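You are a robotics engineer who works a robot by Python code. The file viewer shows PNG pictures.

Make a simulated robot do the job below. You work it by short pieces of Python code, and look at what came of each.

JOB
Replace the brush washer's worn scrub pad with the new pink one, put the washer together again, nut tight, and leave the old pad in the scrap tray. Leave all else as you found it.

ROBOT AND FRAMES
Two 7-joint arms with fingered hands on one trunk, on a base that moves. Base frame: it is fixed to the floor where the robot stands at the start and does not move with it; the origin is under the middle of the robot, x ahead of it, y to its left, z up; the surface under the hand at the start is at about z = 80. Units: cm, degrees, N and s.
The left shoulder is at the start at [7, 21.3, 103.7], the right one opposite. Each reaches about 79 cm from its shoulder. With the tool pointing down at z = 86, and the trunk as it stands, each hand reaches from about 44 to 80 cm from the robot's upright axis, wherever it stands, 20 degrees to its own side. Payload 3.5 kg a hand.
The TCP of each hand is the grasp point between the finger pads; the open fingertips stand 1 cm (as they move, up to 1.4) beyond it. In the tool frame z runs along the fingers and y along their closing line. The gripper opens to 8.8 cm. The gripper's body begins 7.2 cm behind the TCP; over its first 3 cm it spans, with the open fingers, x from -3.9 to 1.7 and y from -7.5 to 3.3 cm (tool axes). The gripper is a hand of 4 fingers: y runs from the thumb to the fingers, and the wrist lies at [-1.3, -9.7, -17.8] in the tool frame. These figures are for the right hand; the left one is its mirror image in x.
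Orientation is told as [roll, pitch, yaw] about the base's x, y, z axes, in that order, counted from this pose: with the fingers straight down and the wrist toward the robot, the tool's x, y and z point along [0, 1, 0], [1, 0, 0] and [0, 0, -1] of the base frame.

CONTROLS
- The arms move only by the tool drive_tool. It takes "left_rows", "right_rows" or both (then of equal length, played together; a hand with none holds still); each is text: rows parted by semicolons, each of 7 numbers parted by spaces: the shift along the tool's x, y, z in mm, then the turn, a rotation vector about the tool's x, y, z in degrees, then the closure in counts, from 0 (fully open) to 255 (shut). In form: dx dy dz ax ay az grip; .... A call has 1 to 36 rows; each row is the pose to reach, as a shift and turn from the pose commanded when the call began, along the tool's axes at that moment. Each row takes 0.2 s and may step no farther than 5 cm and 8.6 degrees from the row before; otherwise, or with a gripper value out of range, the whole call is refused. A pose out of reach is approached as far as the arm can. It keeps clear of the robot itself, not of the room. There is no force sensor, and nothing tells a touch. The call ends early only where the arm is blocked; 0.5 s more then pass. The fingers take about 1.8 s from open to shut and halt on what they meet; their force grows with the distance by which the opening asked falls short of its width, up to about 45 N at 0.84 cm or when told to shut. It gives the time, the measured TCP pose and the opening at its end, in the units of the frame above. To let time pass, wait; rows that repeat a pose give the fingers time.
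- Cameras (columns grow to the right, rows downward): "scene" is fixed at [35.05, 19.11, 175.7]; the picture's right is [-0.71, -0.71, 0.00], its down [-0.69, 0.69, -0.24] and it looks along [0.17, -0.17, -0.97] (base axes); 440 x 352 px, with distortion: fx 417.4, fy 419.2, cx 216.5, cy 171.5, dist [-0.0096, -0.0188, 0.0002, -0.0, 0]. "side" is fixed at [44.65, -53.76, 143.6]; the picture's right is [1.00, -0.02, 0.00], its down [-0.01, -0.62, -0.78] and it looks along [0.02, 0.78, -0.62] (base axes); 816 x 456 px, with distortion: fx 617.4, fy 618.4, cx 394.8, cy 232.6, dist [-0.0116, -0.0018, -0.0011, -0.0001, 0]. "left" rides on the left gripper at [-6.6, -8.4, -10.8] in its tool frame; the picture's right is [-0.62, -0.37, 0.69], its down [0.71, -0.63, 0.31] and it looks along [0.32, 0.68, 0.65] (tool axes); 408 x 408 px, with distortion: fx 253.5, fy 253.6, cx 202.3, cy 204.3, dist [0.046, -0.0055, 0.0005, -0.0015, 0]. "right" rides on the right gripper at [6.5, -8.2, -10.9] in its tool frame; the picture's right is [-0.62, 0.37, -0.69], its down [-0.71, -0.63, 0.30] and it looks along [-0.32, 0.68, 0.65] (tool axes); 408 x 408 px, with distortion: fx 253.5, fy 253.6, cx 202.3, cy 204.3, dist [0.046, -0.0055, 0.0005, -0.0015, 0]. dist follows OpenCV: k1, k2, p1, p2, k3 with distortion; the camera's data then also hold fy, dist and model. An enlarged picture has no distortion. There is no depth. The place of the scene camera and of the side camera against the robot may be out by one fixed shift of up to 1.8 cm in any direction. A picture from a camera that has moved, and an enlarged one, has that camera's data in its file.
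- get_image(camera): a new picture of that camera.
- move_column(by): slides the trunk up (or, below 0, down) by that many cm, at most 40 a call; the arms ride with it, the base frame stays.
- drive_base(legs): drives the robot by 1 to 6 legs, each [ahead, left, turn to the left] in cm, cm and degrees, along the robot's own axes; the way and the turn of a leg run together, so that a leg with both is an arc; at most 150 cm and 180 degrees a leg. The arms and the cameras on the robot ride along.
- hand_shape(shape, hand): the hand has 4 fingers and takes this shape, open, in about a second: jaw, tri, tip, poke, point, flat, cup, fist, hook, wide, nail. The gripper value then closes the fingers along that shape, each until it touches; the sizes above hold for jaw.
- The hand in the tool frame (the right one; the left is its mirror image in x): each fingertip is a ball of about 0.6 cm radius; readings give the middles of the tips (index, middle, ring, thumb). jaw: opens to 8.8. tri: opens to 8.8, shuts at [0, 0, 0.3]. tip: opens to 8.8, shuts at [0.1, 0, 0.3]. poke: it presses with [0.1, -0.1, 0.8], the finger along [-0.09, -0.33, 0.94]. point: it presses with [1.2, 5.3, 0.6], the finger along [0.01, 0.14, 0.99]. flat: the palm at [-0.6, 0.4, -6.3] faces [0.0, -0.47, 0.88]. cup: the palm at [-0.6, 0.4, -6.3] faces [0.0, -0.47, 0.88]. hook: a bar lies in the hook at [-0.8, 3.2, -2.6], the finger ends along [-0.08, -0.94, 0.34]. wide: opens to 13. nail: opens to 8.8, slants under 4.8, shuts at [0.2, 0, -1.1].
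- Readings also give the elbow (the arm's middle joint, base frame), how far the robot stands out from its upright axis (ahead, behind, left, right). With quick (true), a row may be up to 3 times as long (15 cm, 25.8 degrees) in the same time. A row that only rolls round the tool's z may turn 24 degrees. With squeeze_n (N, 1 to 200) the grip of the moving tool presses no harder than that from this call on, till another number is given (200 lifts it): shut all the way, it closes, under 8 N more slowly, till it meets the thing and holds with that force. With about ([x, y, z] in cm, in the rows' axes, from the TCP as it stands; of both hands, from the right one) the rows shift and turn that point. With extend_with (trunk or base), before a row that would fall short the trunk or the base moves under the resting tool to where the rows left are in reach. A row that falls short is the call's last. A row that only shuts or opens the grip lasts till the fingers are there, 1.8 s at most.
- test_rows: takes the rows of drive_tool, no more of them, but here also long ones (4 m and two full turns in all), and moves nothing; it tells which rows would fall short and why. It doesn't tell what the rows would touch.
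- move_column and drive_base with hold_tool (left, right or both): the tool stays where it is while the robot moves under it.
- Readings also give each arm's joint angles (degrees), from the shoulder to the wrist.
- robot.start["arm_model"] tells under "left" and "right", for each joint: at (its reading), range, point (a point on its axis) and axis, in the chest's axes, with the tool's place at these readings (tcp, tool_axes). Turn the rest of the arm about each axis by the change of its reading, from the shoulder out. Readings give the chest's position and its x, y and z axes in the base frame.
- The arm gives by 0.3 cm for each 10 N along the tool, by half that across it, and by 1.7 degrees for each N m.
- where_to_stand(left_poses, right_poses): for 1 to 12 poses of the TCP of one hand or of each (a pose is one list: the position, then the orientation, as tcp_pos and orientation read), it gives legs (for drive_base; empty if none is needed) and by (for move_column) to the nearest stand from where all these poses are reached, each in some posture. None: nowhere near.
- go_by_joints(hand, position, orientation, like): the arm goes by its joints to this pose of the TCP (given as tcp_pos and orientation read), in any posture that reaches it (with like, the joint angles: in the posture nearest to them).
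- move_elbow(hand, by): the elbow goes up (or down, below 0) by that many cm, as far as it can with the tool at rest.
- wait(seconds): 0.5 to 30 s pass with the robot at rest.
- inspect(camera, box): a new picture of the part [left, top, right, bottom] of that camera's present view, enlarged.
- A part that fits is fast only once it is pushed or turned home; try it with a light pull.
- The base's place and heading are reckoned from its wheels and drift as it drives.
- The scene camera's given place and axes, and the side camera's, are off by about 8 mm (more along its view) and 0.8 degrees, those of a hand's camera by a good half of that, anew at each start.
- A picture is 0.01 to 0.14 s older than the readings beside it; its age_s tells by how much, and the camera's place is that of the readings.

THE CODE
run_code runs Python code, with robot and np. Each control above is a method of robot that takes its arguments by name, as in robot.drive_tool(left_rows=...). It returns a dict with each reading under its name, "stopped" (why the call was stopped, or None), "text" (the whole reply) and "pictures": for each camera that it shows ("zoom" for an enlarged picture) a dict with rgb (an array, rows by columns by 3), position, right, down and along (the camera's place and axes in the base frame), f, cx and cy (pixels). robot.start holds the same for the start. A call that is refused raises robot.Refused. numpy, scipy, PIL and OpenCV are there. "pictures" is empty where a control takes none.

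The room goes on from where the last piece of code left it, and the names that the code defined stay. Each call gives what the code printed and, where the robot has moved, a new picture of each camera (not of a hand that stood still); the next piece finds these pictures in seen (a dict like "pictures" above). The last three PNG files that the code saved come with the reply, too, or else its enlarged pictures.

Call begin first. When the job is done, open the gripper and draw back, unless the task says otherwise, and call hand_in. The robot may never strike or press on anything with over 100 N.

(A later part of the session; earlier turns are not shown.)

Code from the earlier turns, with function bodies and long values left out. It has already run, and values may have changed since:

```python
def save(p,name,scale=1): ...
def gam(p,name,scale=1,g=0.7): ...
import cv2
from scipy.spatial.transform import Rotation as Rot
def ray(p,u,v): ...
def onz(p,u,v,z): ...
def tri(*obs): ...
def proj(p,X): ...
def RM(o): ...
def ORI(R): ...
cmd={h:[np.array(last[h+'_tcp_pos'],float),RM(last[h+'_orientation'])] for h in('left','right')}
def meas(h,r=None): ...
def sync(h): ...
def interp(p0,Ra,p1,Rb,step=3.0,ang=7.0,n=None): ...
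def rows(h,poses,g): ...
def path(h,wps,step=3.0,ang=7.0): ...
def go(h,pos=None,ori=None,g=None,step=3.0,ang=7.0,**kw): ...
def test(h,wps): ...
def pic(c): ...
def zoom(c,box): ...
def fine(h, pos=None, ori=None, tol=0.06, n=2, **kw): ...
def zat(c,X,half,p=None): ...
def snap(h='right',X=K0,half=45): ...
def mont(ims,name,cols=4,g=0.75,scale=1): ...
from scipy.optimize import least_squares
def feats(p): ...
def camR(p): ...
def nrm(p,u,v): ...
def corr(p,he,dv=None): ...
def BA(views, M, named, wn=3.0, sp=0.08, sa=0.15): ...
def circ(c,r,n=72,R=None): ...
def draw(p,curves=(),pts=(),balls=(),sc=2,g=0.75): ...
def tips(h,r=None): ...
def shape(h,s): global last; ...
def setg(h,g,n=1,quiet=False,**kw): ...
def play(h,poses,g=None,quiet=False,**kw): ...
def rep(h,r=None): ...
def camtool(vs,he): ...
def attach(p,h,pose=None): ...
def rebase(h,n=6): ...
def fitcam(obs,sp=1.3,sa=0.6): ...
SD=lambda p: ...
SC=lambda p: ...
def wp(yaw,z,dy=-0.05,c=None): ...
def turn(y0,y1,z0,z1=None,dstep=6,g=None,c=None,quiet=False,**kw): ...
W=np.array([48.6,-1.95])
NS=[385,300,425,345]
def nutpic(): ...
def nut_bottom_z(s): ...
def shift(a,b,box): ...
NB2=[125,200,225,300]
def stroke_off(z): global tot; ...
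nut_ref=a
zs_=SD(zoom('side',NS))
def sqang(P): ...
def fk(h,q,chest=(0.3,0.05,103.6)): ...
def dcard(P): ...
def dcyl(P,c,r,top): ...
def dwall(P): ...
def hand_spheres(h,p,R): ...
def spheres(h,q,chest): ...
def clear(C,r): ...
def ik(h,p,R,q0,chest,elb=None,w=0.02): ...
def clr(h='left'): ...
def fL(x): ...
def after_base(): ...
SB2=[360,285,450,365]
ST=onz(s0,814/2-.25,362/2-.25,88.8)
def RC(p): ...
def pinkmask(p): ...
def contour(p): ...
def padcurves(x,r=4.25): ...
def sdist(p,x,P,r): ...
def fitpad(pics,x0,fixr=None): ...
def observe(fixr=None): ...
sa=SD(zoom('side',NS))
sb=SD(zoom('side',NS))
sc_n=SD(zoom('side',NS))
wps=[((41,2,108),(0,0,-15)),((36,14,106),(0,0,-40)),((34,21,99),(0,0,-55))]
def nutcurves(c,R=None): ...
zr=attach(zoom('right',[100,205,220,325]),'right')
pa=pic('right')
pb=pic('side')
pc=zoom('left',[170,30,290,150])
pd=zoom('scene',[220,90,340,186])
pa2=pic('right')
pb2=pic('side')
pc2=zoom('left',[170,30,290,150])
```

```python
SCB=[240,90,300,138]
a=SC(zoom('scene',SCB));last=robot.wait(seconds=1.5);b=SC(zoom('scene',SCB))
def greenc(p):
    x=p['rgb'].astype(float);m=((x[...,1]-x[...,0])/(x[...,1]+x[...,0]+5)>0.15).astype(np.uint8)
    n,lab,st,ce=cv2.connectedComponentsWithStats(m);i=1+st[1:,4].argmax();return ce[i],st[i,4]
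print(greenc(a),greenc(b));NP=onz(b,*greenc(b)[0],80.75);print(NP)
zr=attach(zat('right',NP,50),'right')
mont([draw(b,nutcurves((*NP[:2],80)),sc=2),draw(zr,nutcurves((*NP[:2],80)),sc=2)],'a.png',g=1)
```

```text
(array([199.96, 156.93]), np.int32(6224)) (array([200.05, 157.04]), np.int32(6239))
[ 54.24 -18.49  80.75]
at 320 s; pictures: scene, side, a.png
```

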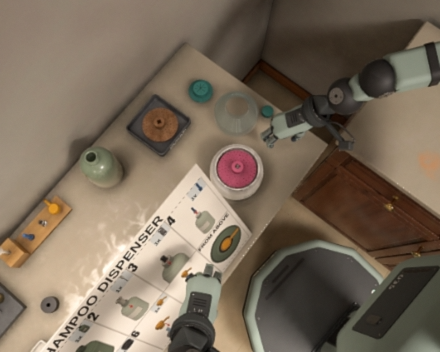

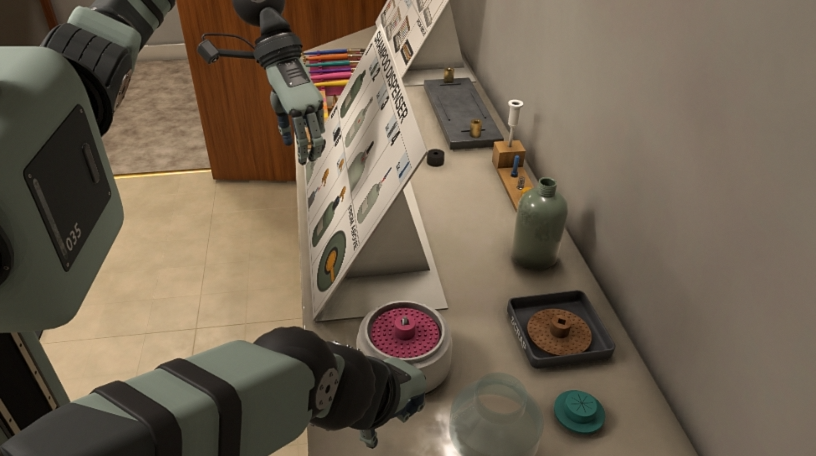

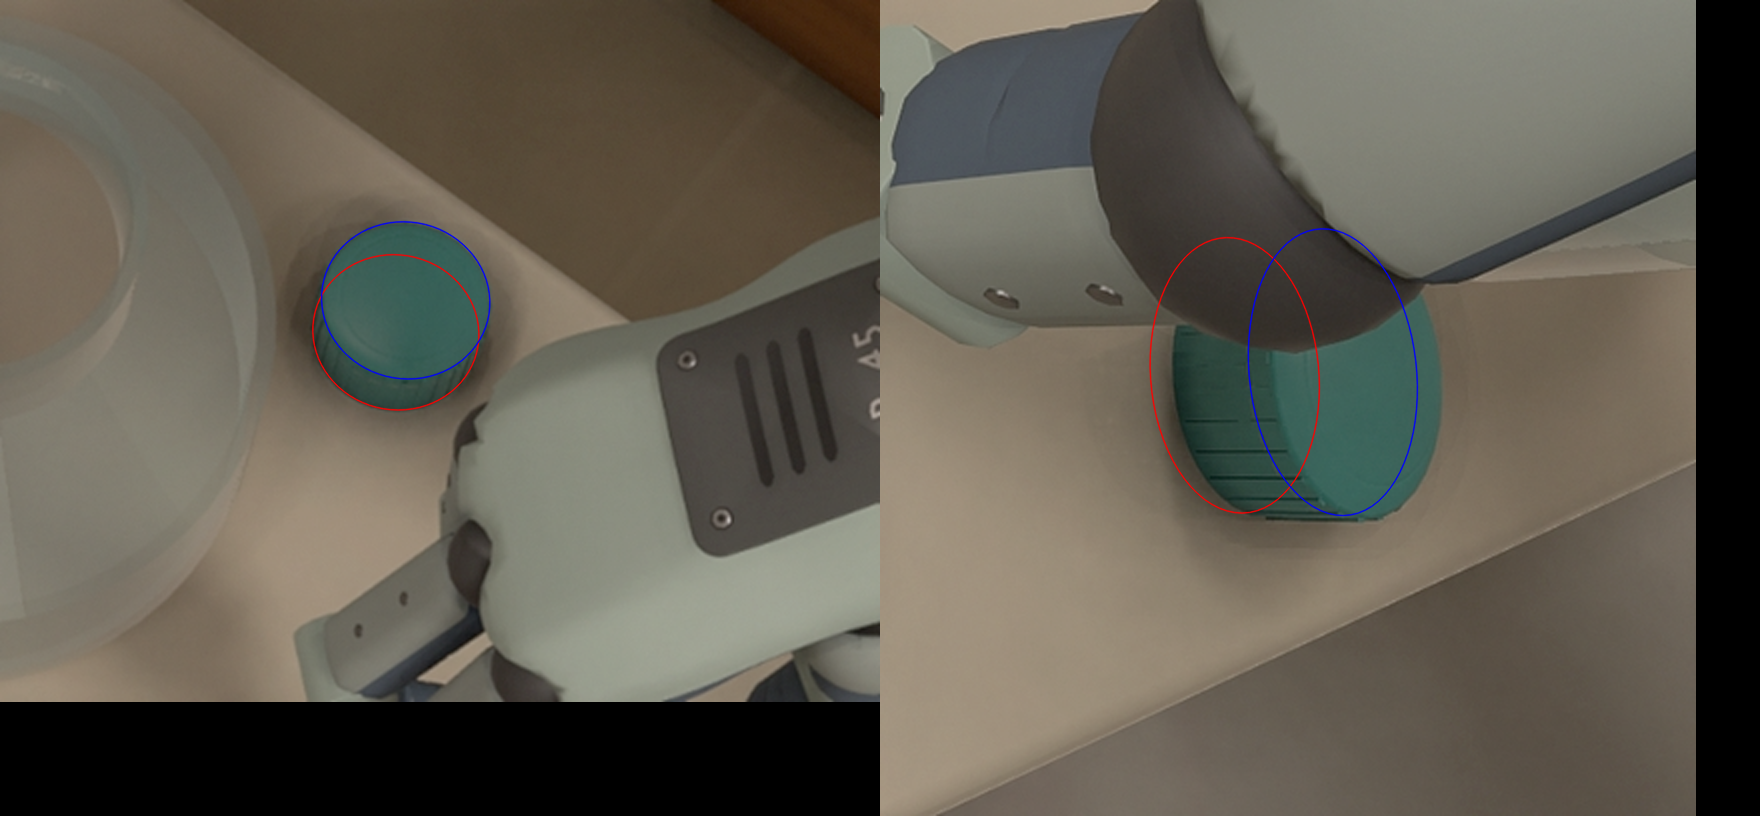

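```python
wps=[((46,-16,92),(0,0,55)),((52,-19,93),(0,0,0)),((54.2,-18.5,92),(0,0,-35))]
test('right',wps+[((54.2,-18.5,81.1),None)])
play('right',path('right',wps,step=2.5,ang=7))
b=SC(zoom('scene',SCB))
zr=attach(zat('right',NP,50),'right')
mont([draw(b,nutcurves((*NP[:2],80)),sc=2),draw(zr,nutcurves((*NP[:2],80)),sc=2)],'a.png',g=1)
```

```text
every row is in reach
right fingertips at the last pose, as now bent (base frame): [[57.0, -19.4, 80.7], [56.1, -20.7, 80.8], [52.7, -19.8, 85.7], [52.1, -16.8, 80.9]]
right t 323.6 cmd [ 54.2 -18.5  92. ] [  0.   0. -35.] err [ 0.21  0.07 -0.09] [ 0.2  0.1 -0.3] gap 4.17 q [126.7, 19.3, 50.0, 102.8, 71.7, 6.2, 22.2]
at 324 s; pictures: scene, right, side, a.png
```

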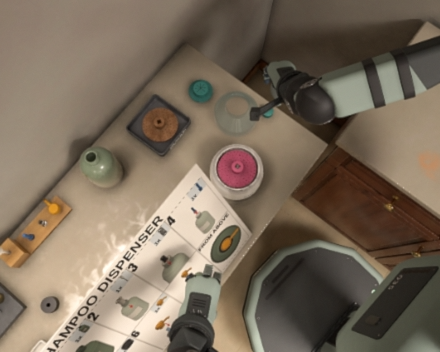

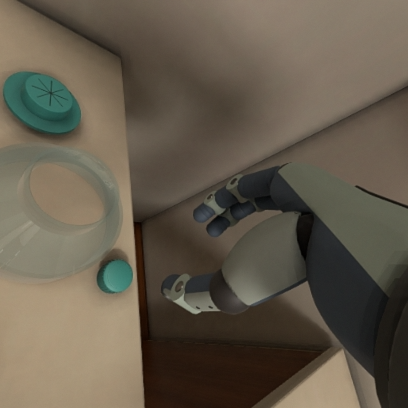

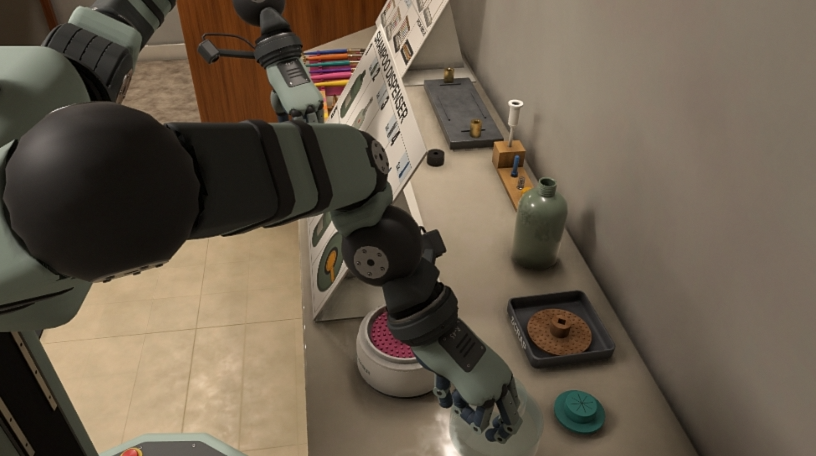

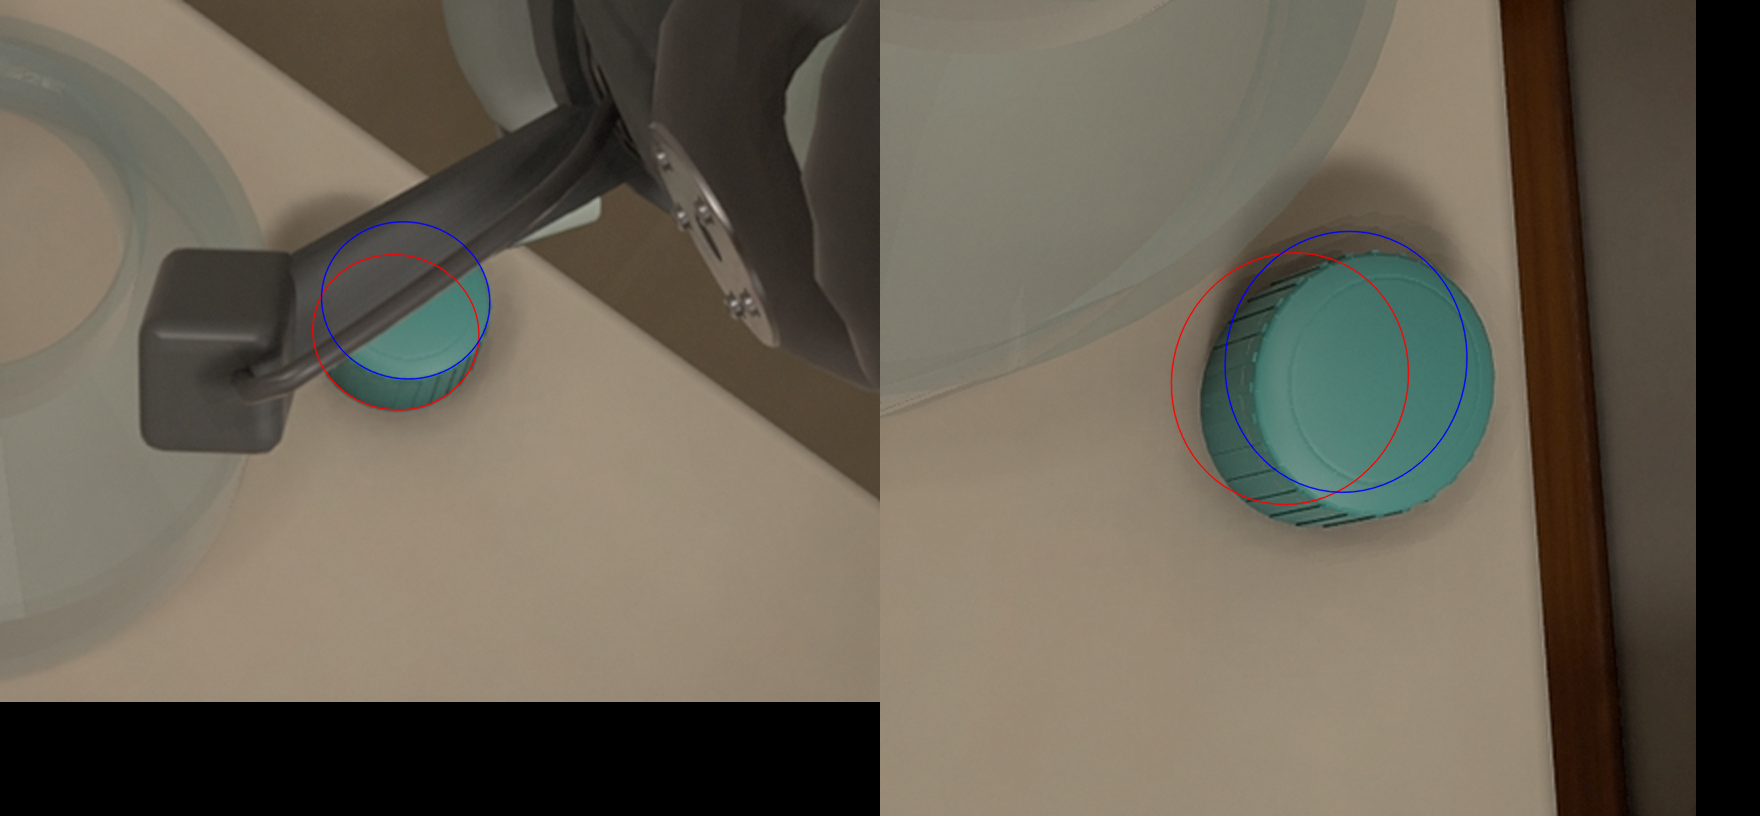

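```python
rebase('right',5)
def gcontour(p,thr=0.1):
    x=p['rgb'].astype(float);m=(((x[...,1]-x[...,0])/(x[...,1]+x[...,0]+5)>thr)&(x[...,1]>x[...,2]*1.02)).astype(np.uint8)
    m=cv2.morphologyEx(m,cv2.MORPH_CLOSE,np.ones((5,5),np.uint8));m=cv2.morphologyEx(m,cv2.MORPH_OPEN,np.ones((3,3),np.uint8))
    cs=cv2.findContours(m,cv2.RETR_EXTERNAL,cv2.CHAIN_APPROX_NONE)[0];P=max(cs,key=cv2.contourArea)[:,0].astype(float)
    H,Wd=m.shape;return P[(P[:,0]>1)&(P[:,1]>1)&(P[:,0]<Wd-2)&(P[:,1]<H-2)][::2]
def hulld(p,curves,P):
    uv=np.concatenate([proj(p,c) for c in curves]);h=uv[cv2.convexHull(uv.astype(np.float32),returnPoints=False)[:,0]]
    e=np.roll(h,-1,0)-h;L=np.linalg.norm(e,axis=1);ok=L>1e-3;h=h[ok];e=e[ok]/L[ok,None];nn=np.stack([e[:,1],-e[:,0]],1)
    if ((h.mean(0)-h)*nn).sum(1).mean()>0: nn=-nn
    return ((P[:,None,:]-h[None])*nn[None]).sum(2).max(1)+0.5
def nutc2(x):
    R=Rot.from_rotvec([x[3],x[4],0],degrees=True).as_matrix();return nutcurves(x[:3],R)+[circ(np.array(x[:3])+1.55*R[:,2],1.05,36,R)]
def fitnut(pics,c0,sz=0.01,st=0.01):
    Ps=[gcontour(p) for p in pics];x=np.array([*c0,0,0],float)
    for sc in (30,8,3,1.2):
        def f(x):
            d=np.concatenate([hulld(p,nutc2(x),P) for p,P in zip(pics,Ps)])
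            d=np.sign(d)*sc*np.sqrt(np.log1p((d/sc)**2))*np.where(d<0,0.6,1)
            return np.concatenate([d,[(x[2]-c0[2])/sz*5,x[3]/st*5,x[4]/st*5]])
        s=least_squares(f,x,x_scale=[.1,.1,.1,1,1]);x=s.x
    print('nut',x,'med',np.median(abs(s.fun)).round(2));return x
xn=fitnut([attach(zr,'right')],(54.3,-18.8,80))
go('right',wp(-35,86,c=xn[:2])[0],RM((0,0,-35)),step=1.5)
z1=attach(zat('right',xn[:3]+[0,0,.7],50),'right');xn=fitnut([z1],xn[:3])
ims=[draw(z1,nutc2(xn),sc=1)]
go('right',wp(-35,83,c=xn[:2])[0],step=1.0)
z1=attach(zat('right',xn[:3]+[0,0,.7],50),'right');xn=fitnut([z1],xn[:3]);ims.append(draw(z1,nutc2(xn),sc=1))
mont(ims,'a.png',g=1,scale=1.7)
```

```text
rebase [ 0.18  0.   -0.21  0.28  0.14 -0.3 ]
nut [ 54.14 -18.7   80.    -0.     0.  ] med 0.33
right t 324.9 cmd [ 54.1  -18.67  86.  ] [  0.   0. -35.] err [-0.13  0.19  0.18] [-0.4 -0.2 -0.1] gap 4.17 q [119.9, 17.7, 46.6, 103.3, 68.2, 13.2, 25.9] 
nut [ 54.19 -18.68  80.     0.    -0.  ] med 0.35
right t 326.1 cmd [ 54.15 -18.65  83.  ] [  0.   0. -35.] err [ 0.12 -0.05  0.15] [-0.5 -0.2 -0. ] gap 4.17 q [115.9, 16.7, 44.7, 101.6, 65.8, 16.3, 26.4] 
nut [ 54.04 -18.59  80.    -0.     0.  ] med 0.41
at 326 s; pictures: scene, right, side, a.png
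```

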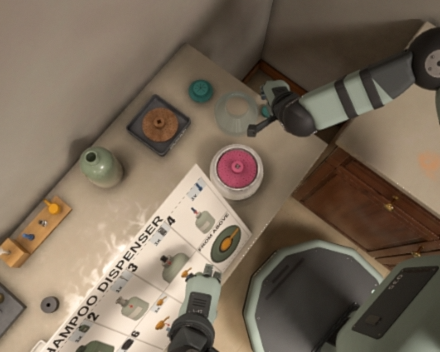

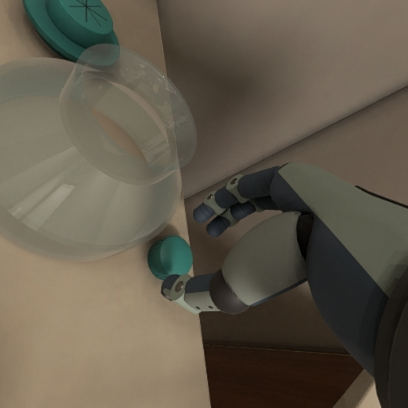

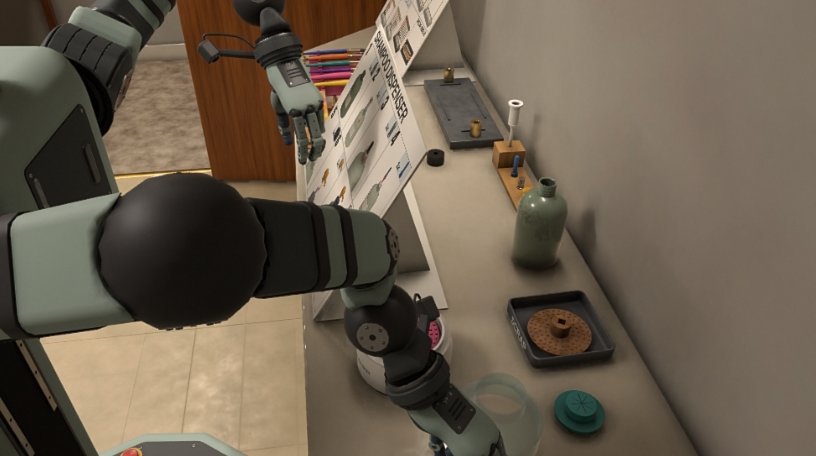

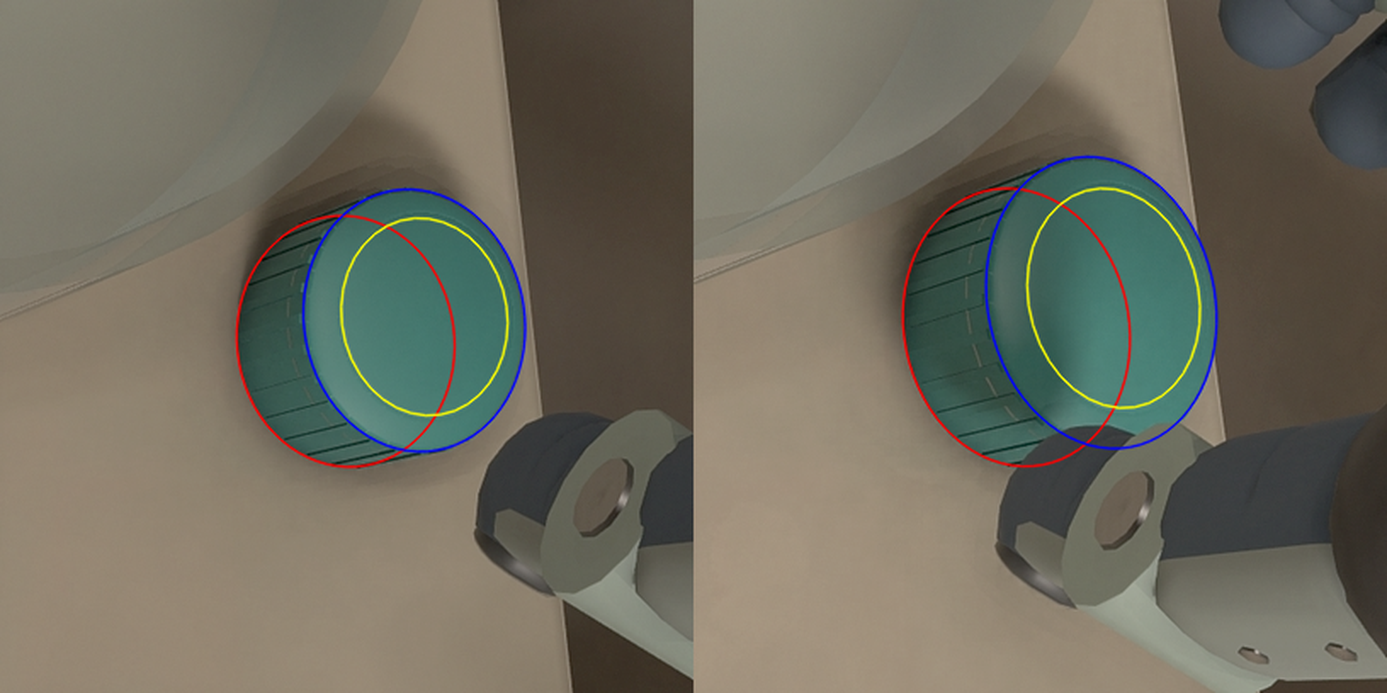

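```python
go('right',wp(-35,81.1,c=(54.08,-18.63))[0],step=0.7)
z1=attach(zoom('right',NB2),'right');x2=fitnut([z1],xn[:3]);ims=[draw(z1,nutc2(x2),sc=1)]
if np.linalg.norm(x2[:2]-[54.08,-18.63])<0.35:
    setg('right',255,squeeze_n=10);ims.append(draw(zoom('right',NB2),sc=1))
    go('right',cmd['right'][0]+[0,0,2],step=0.6);ims.append(draw(zoom('right',NB2),sc=1))
    print(last['right_fingertips'])
ims.append(draw(nut_ref,sc=1))
mont(ims,'a.png',g=1)
```

```text
right t 326.9 cmd [ 54.04 -18.6   81.1 ] [  0.   0. -35.] err [0.16 0.11 0.2 ] [-0.3 -0.1 -0.2] gap 4.17 q [113.5, 15.8, 43.8, 100.6, 64.6, 18.0, 27.2] 
nut [ 54.04 -18.53  80.     0.    -0.  ] med 0.5
255 gap 2.15 [[0.72, 1.49, 0.42], [-0.71, 1.54, 0.28], [-2.11, -0.59, -4.66], [0.06, -2.01, 0.25]] [54.21, -18.49, 81.35] [-0.2, -0.3, -35.1]
right t 329.4 cmd [ 54.04 -18.6   83.1 ] [  0.   0. -35.] err [ 0.02 -0.03  0.12] [-0.3 -0.1 -0.1] gap 1.95 q [116.3, 16.5, 44.6, 102.1, 65.8, 16.1, 27.0] 
[[0.85, 1.47, 0.4], [-0.71, 1.54, 0.28], [-2.08, -0.5, -5.38], [-0.02, -1.94, 0.24]]
at 329 s; pictures: scene, right, side, a.png
```

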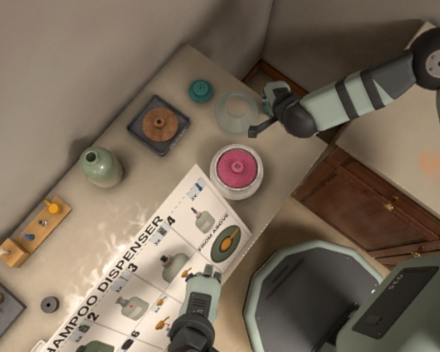

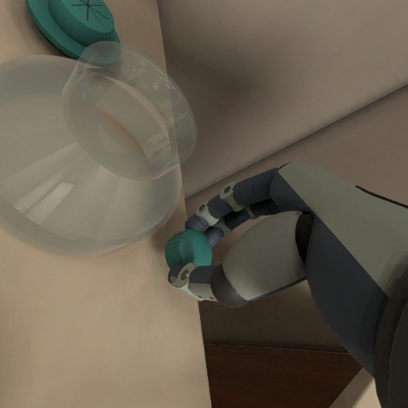

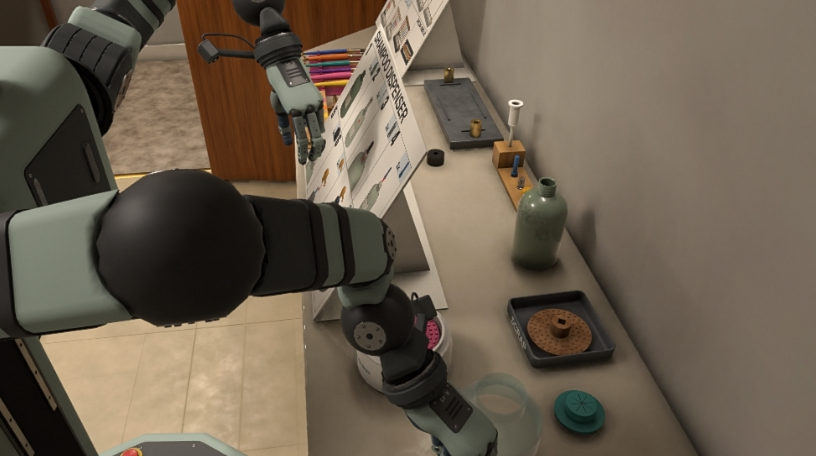

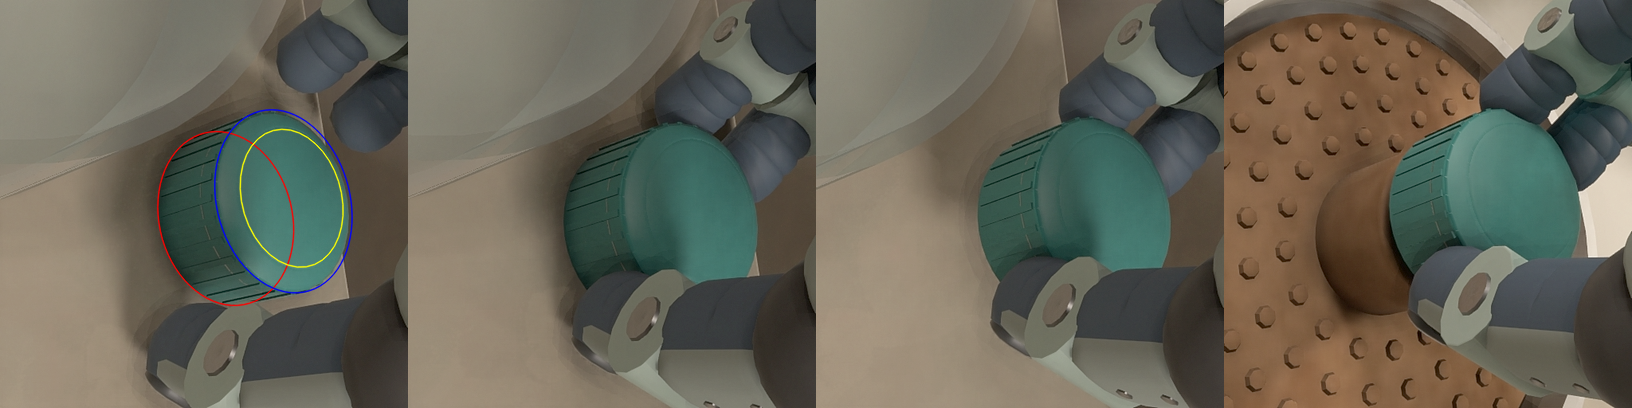

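```python
go('right',cmd['right'][0]+[-0.3,-0.3,10],step=1.5)
go('left',(33,17.5,99),(0,0,-55))
pl=attach(pic('left'),'left');u,v=proj(pl,np.array([*W,89.5]))[0];LO=[round(u-34),round(v-34),round(u+34),round(v+34)];print(LO)
l0=attach(zoom('left',LO),'left')
play('right',path('right',[((50,-13,95),(0,0,20)),wp(60,95)],step=2.5))
zr=attach(zoom('right',[105,205,225,325]),'right')
go('right',*wp(60,91),step=1)
NS2=[385,295,425,345]
s1_=SD(zoom('side',NS2));l1=attach(zoom('left',LO),'left');r1=attach(zoom('right',NB2),'right')
mont([l0,l1,r1,zr,s1_['rgb'][20:428,204:612]],'a.png',cols=3,scale=1.35)
```

```text
right t 331.8 cmd [ 53.74 -18.9   93.1 ] [  0.   0. -35.] err [-0.11  0.07  0.25] [-0.4 -0.2 -0.2] gap 2.01 q [131.3, 18.6, 46.7, 105.8, 69.6, 3.8, 23.6] 
left t 333.3 cmd [33.  17.5 99. ] [  0.   0. -55.] err [0.36 0.81 0.13] [-0.2  0.2  0.1] gap 4.13 q [146.6, 73.5, 64.4, 144.4, 57.0, -19.4, -62.0] 
[151, 113, 219, 181]
right t 336.7 cmd [48.58 -1.99 95.  ] [ 0.  0. 60.] err [-0.15  0.06  0.38] [-0.1 -0.3  0.4] gap 1.84 q [129.9, 27.3, 53.0, 108.8, 26.9, -12.3, -60.5] 
right t 338.0 cmd [48.58 -1.99 91.  ] [ 0.  0. 60.] err [-0.05 -0.04  0.15] [-0.1 -0.3  0.3] gap 1.84 q [124.5, 27.0, 51.3, 109.1, 24.7, -7.1, -63.2]
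at 338 s; pictures: scene, right, left, side, a.png
```

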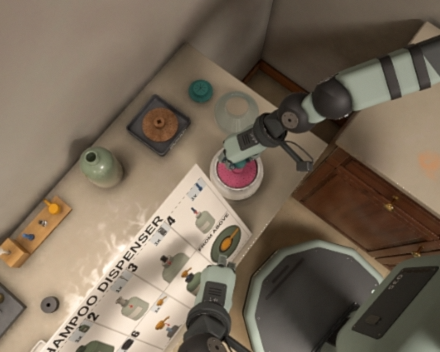

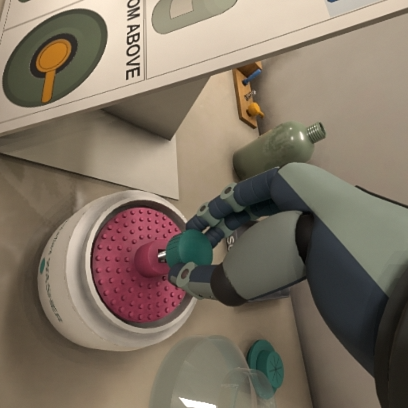

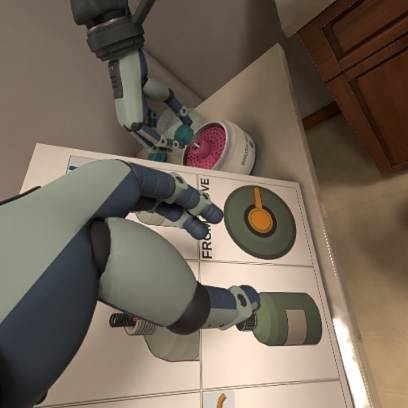

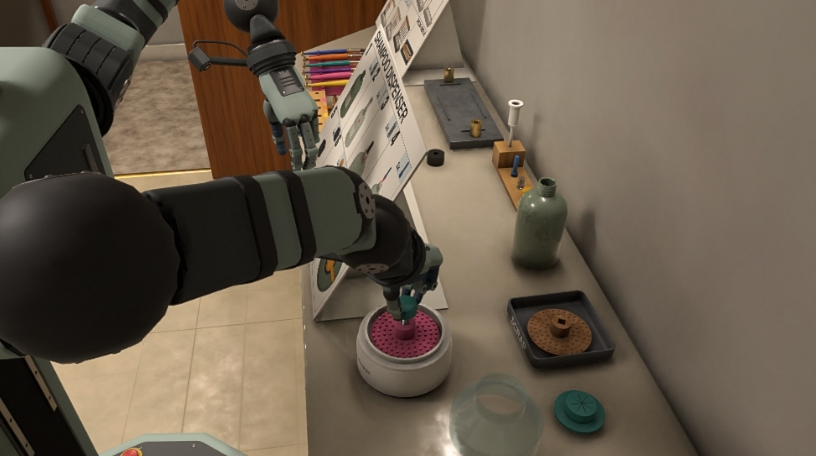

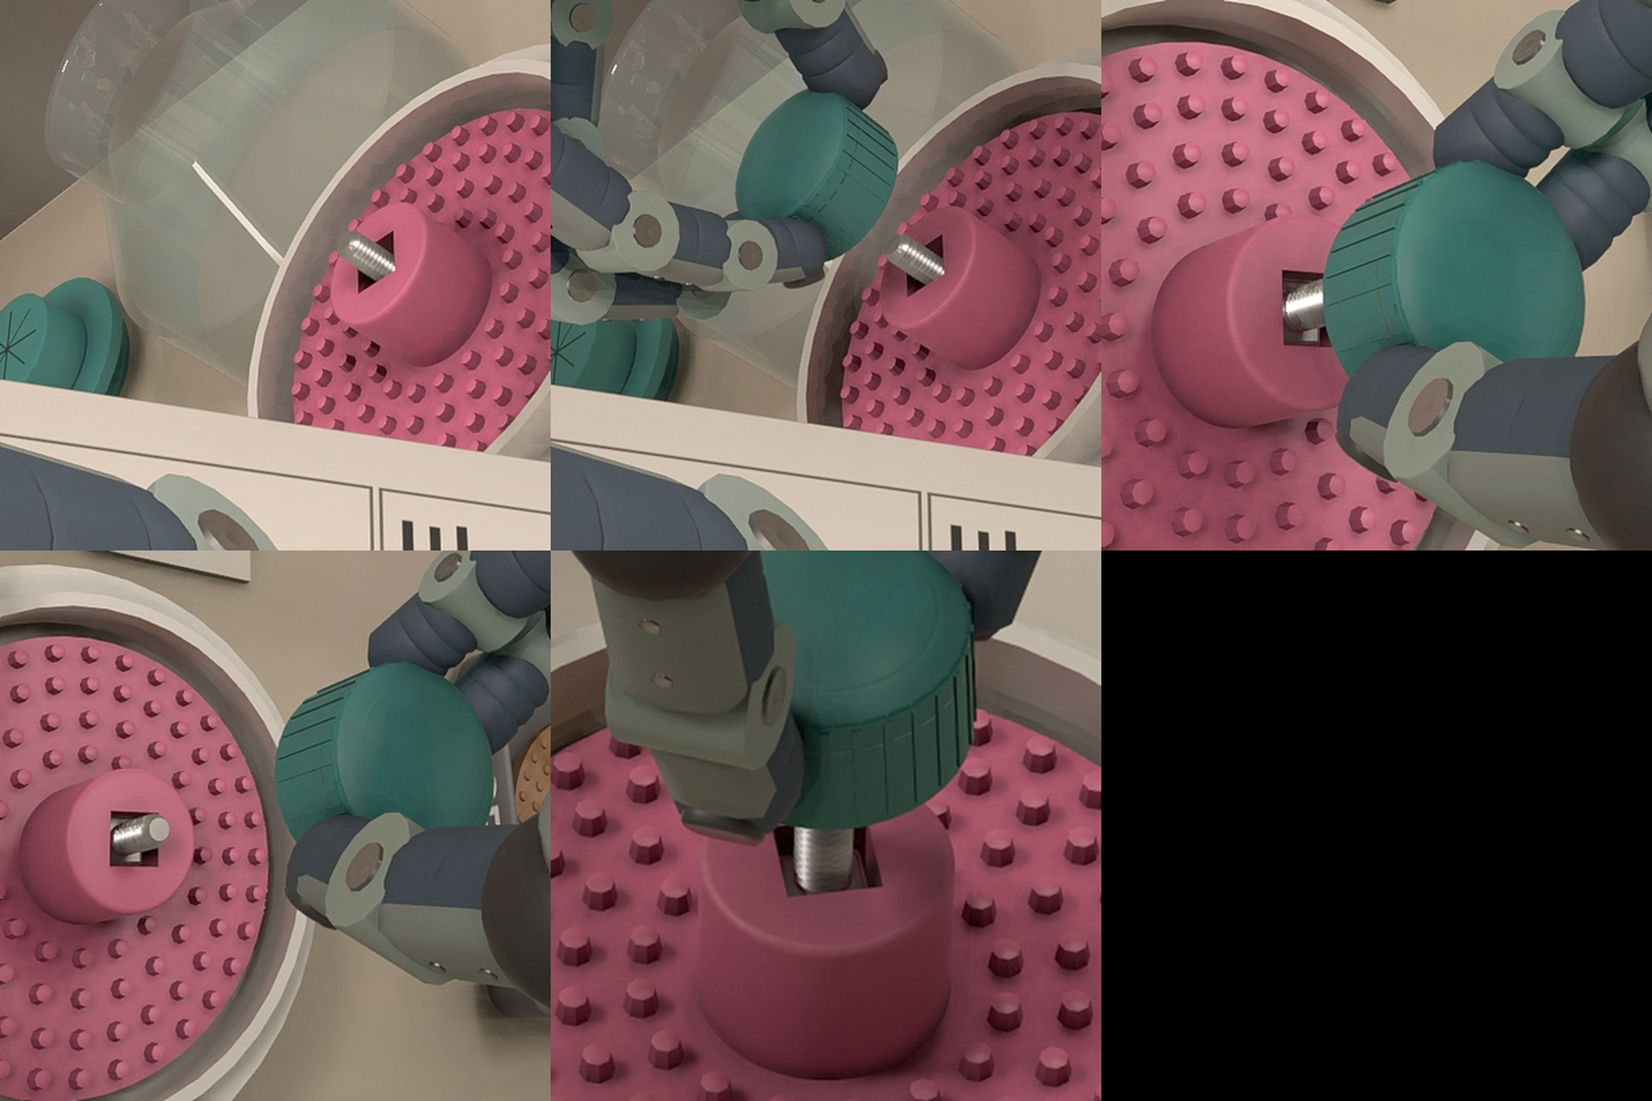

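```python
def anchor(p,obs):
    # shift the camera so that known points land on their pixels
    E=[]
    for u,v,X in obs:
        O,d=ray(p,u,v);e=np.array(X)-O;E.append(e-d*(e@d))
    q=dict(p);q['position']=p['position']+np.mean(E,0);return q,np.mean(E,0)
k=1.35
HC=[onz(sc_n,u-1224+204,v,87.9) for u,v in [(1384,198),(1461,192),(1474,249),(1394,256)]];print(np.array(HC),sqang(HC))
l1a,offL=anchor(l1,[(350/k,244/k,ST),((942-551)/k,233/k,HC[3]),((909-551)/k,295/k,HC[1])]);print(offL)
NS3=[380,288,430,343]
def LC(p):
    q=attach(p,'left');q['position']=q['position']+offL;return q
def obsnut():
    s1_=SD(zoom('side',NS3));l1=LC(zoom('left',LO));r1=attach(zoom('right',NB2),'right')
    l1m=dict(l1);l1m['rgb']=l1['rgb'].copy();l1m['rgb'][200:,:110]=0
    x=fitnut([s1_,l1m],cmd['right'][0]+[0,0,-1.15],sz=100,st=100)
    mont([draw(l1,nutc2(x),pts=[ST]+HC,sc=2),draw(s1_,nutc2(x),pts=[ST],sc=2)[:816,408:1224]],'a.png',g=1)
    return s1_,l1,r1,x
s1_,l1,r1,xn=obsnut()
r1a,offr=anchor(r1,[((1282-1102)/k,270/k,HC[0]),((1283-1102)/k,345/k,HC[3])]);print(offr)
x3=fitnut([r1a],xn[:3],sz=0.01,st=100)
mont([draw(r1a,nutc2(x3),pts=[ST]+HC,sc=2)],'b.png',g=1)
```

```text
[[48.12 -1.55 87.9 ]
 [49.07 -1.47 87.9 ]
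 [49.19 -2.41 87.9 ]
 [48.21 -2.51 87.9 ]] (np.float64(5.737460351828641), np.float64(0.9648323426808331), array([48.65, -1.99, 87.9 ]))
[0.87 0.74 0.17]
nut [48.65 -2.36 90.16 -1.12 -2.41] med 0.72
[ 0.12 -0.13  0.04]
nut [48.58 -2.38 90.16 -3.72  0.42] med 0.85
at 338 s; pictures: a.png, b.png
```

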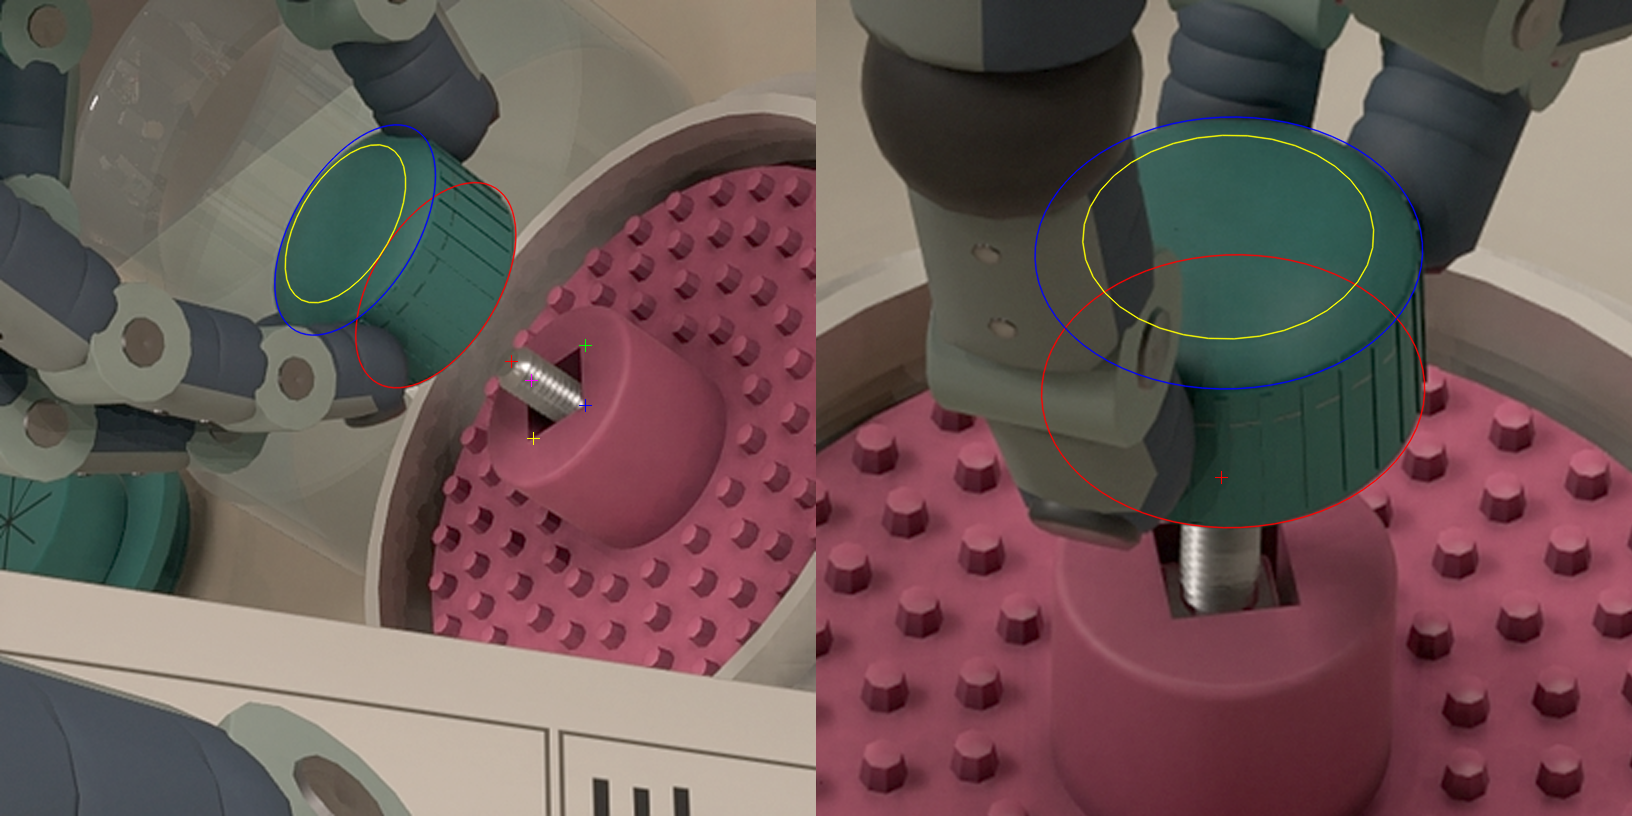

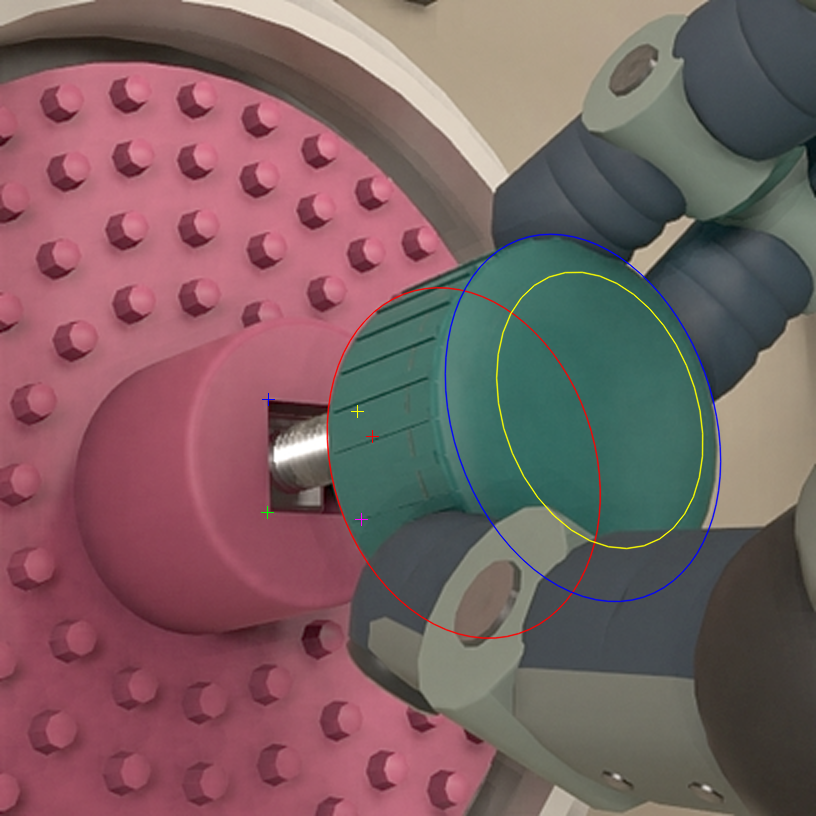

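```python
dR=Rot.from_rotvec([1.5,1.2,0],degrees=True).as_matrix()
nutc=np.array([48.63,-2.37,90.16]);tgt=np.array([ST[0],ST[1],89.15])
go('right',tgt+dR@(cmd['right'][0]-nutc),dR@cmd['right'][1],step=0.4)
s1_,l1,r1,xn=obsnut()
if np.linalg.norm(xn[:2]-ST[:2])>0.05:
    go('right',cmd['right'][0]+[*(0.8*(ST[:2]-xn[:2])),88.98-xn[2]])
    s1_,l1,r1,xn=obsnut()
```

```text
right t 339.0 cmd [48.57 -1.6  90.  ] [ 1.8 -0.7 60. ] err [0.13 0.1  0.18] [-0.2  0.2  0.2] gap 1.84 q [122.2, 26.7, 51.1, 107.9, 23.1, -7.4, -63.4] 
nut [48.57 -1.83 89.09  0.02 -1.38] med 0.82
right t 339.4 cmd [48.6  -1.69 89.89] [ 1.8 -0.7 60. ] err [0.05 0.01 0.08] [-0.2  0.   0.2] gap 1.84 q [122.1, 26.9, 51.0, 107.9, 23.0, -7.4, -63.6] 
nut [48.62 -1.91 88.94  0.34 -2.21] med 0.83
at 339 s; pictures: scene, right, side, a.png
```

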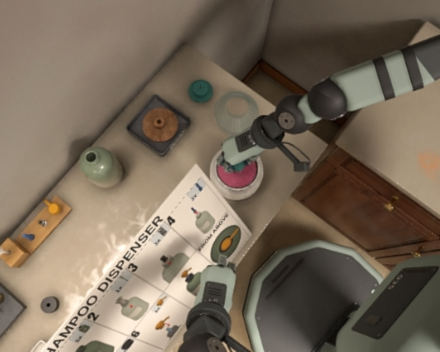

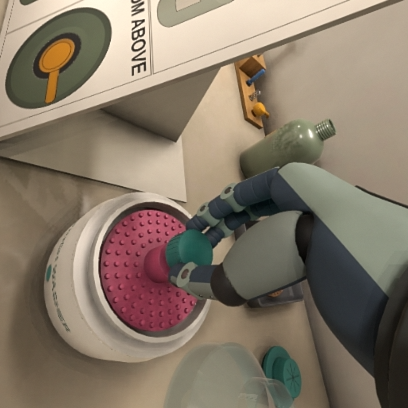

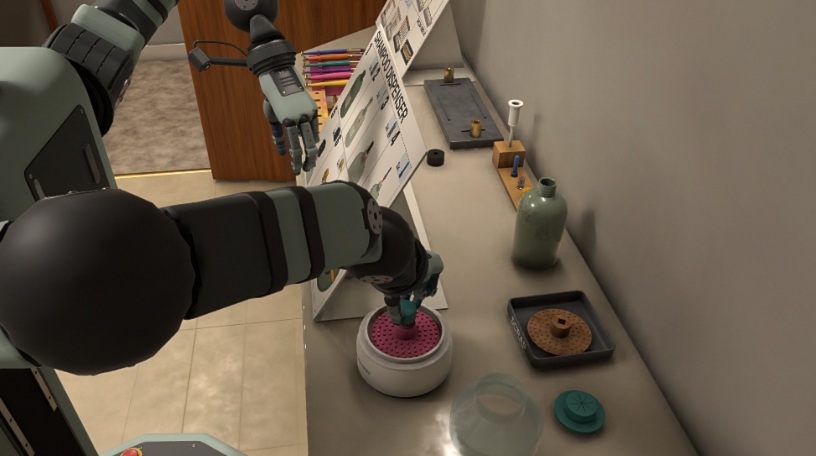

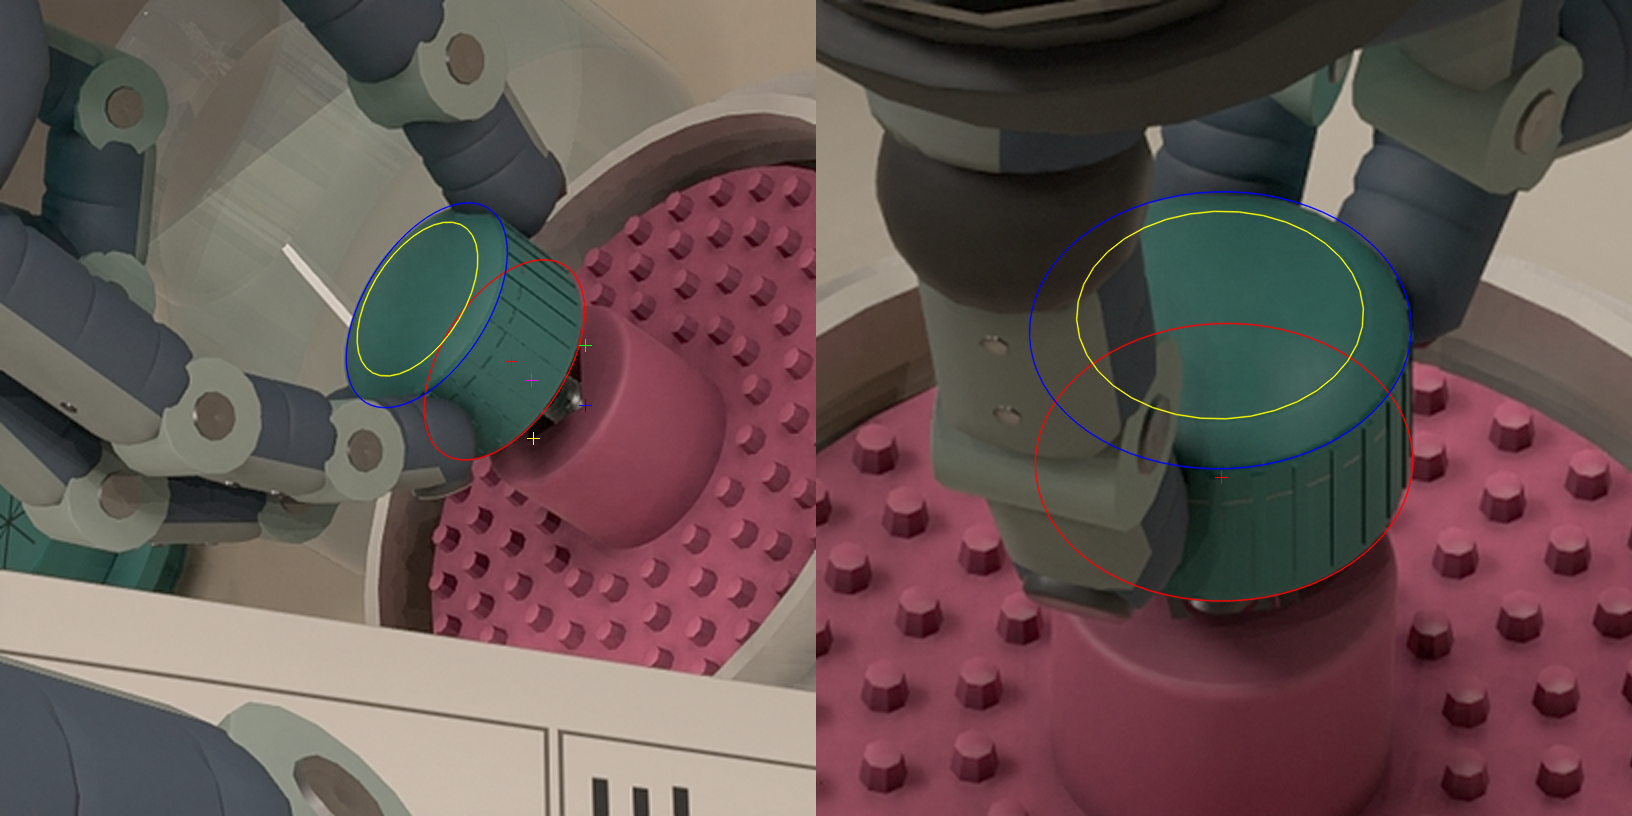

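```python
go('right',cmd['right'][0]+[0,-0.02,-0.35],Rot.from_rotvec([0,0.8,0],degrees=True).as_matrix()@cmd['right'][1],step=0.18)
s1_,l1,r1,xn=obsnut()
if xn[2]<88.72:
    go('right',cmd['right'][0]+[*(0.5*(ST[:2]-xn[:2])),88.22-xn[2]],step=0.15)
    s1_,l1,r1,xn=obsnut()
print(nut_bottom_z(s1_))
```

```text
right t 340.3 cmd [48.6  -1.71 89.54] [ 2.5 -0.3 60. ] err [-0.06 -0.14  0.25] [-0.3  0.1  0.3] gap 1.84 q [121.8, 26.8, 50.8, 107.5, 23.0, -8.0, -63.5] 
nut [48.57 -2.07 88.68  0.16 -1.25] med 0.78
right t 341.3 cmd [48.62 -1.66 89.08] [ 2.5 -0.3 60. ] err [-0.12 -0.01  0.26] [-0.2  0.   0.2] gap 1.86 q [121.2, 26.5, 50.6, 107.3, 22.6, -7.5, -63.7] 
nut [48.64 -1.98 88.3  -0.54 -0.38] med 0.77
88.276
at 341 s; pictures: scene, right, side, a.png
```

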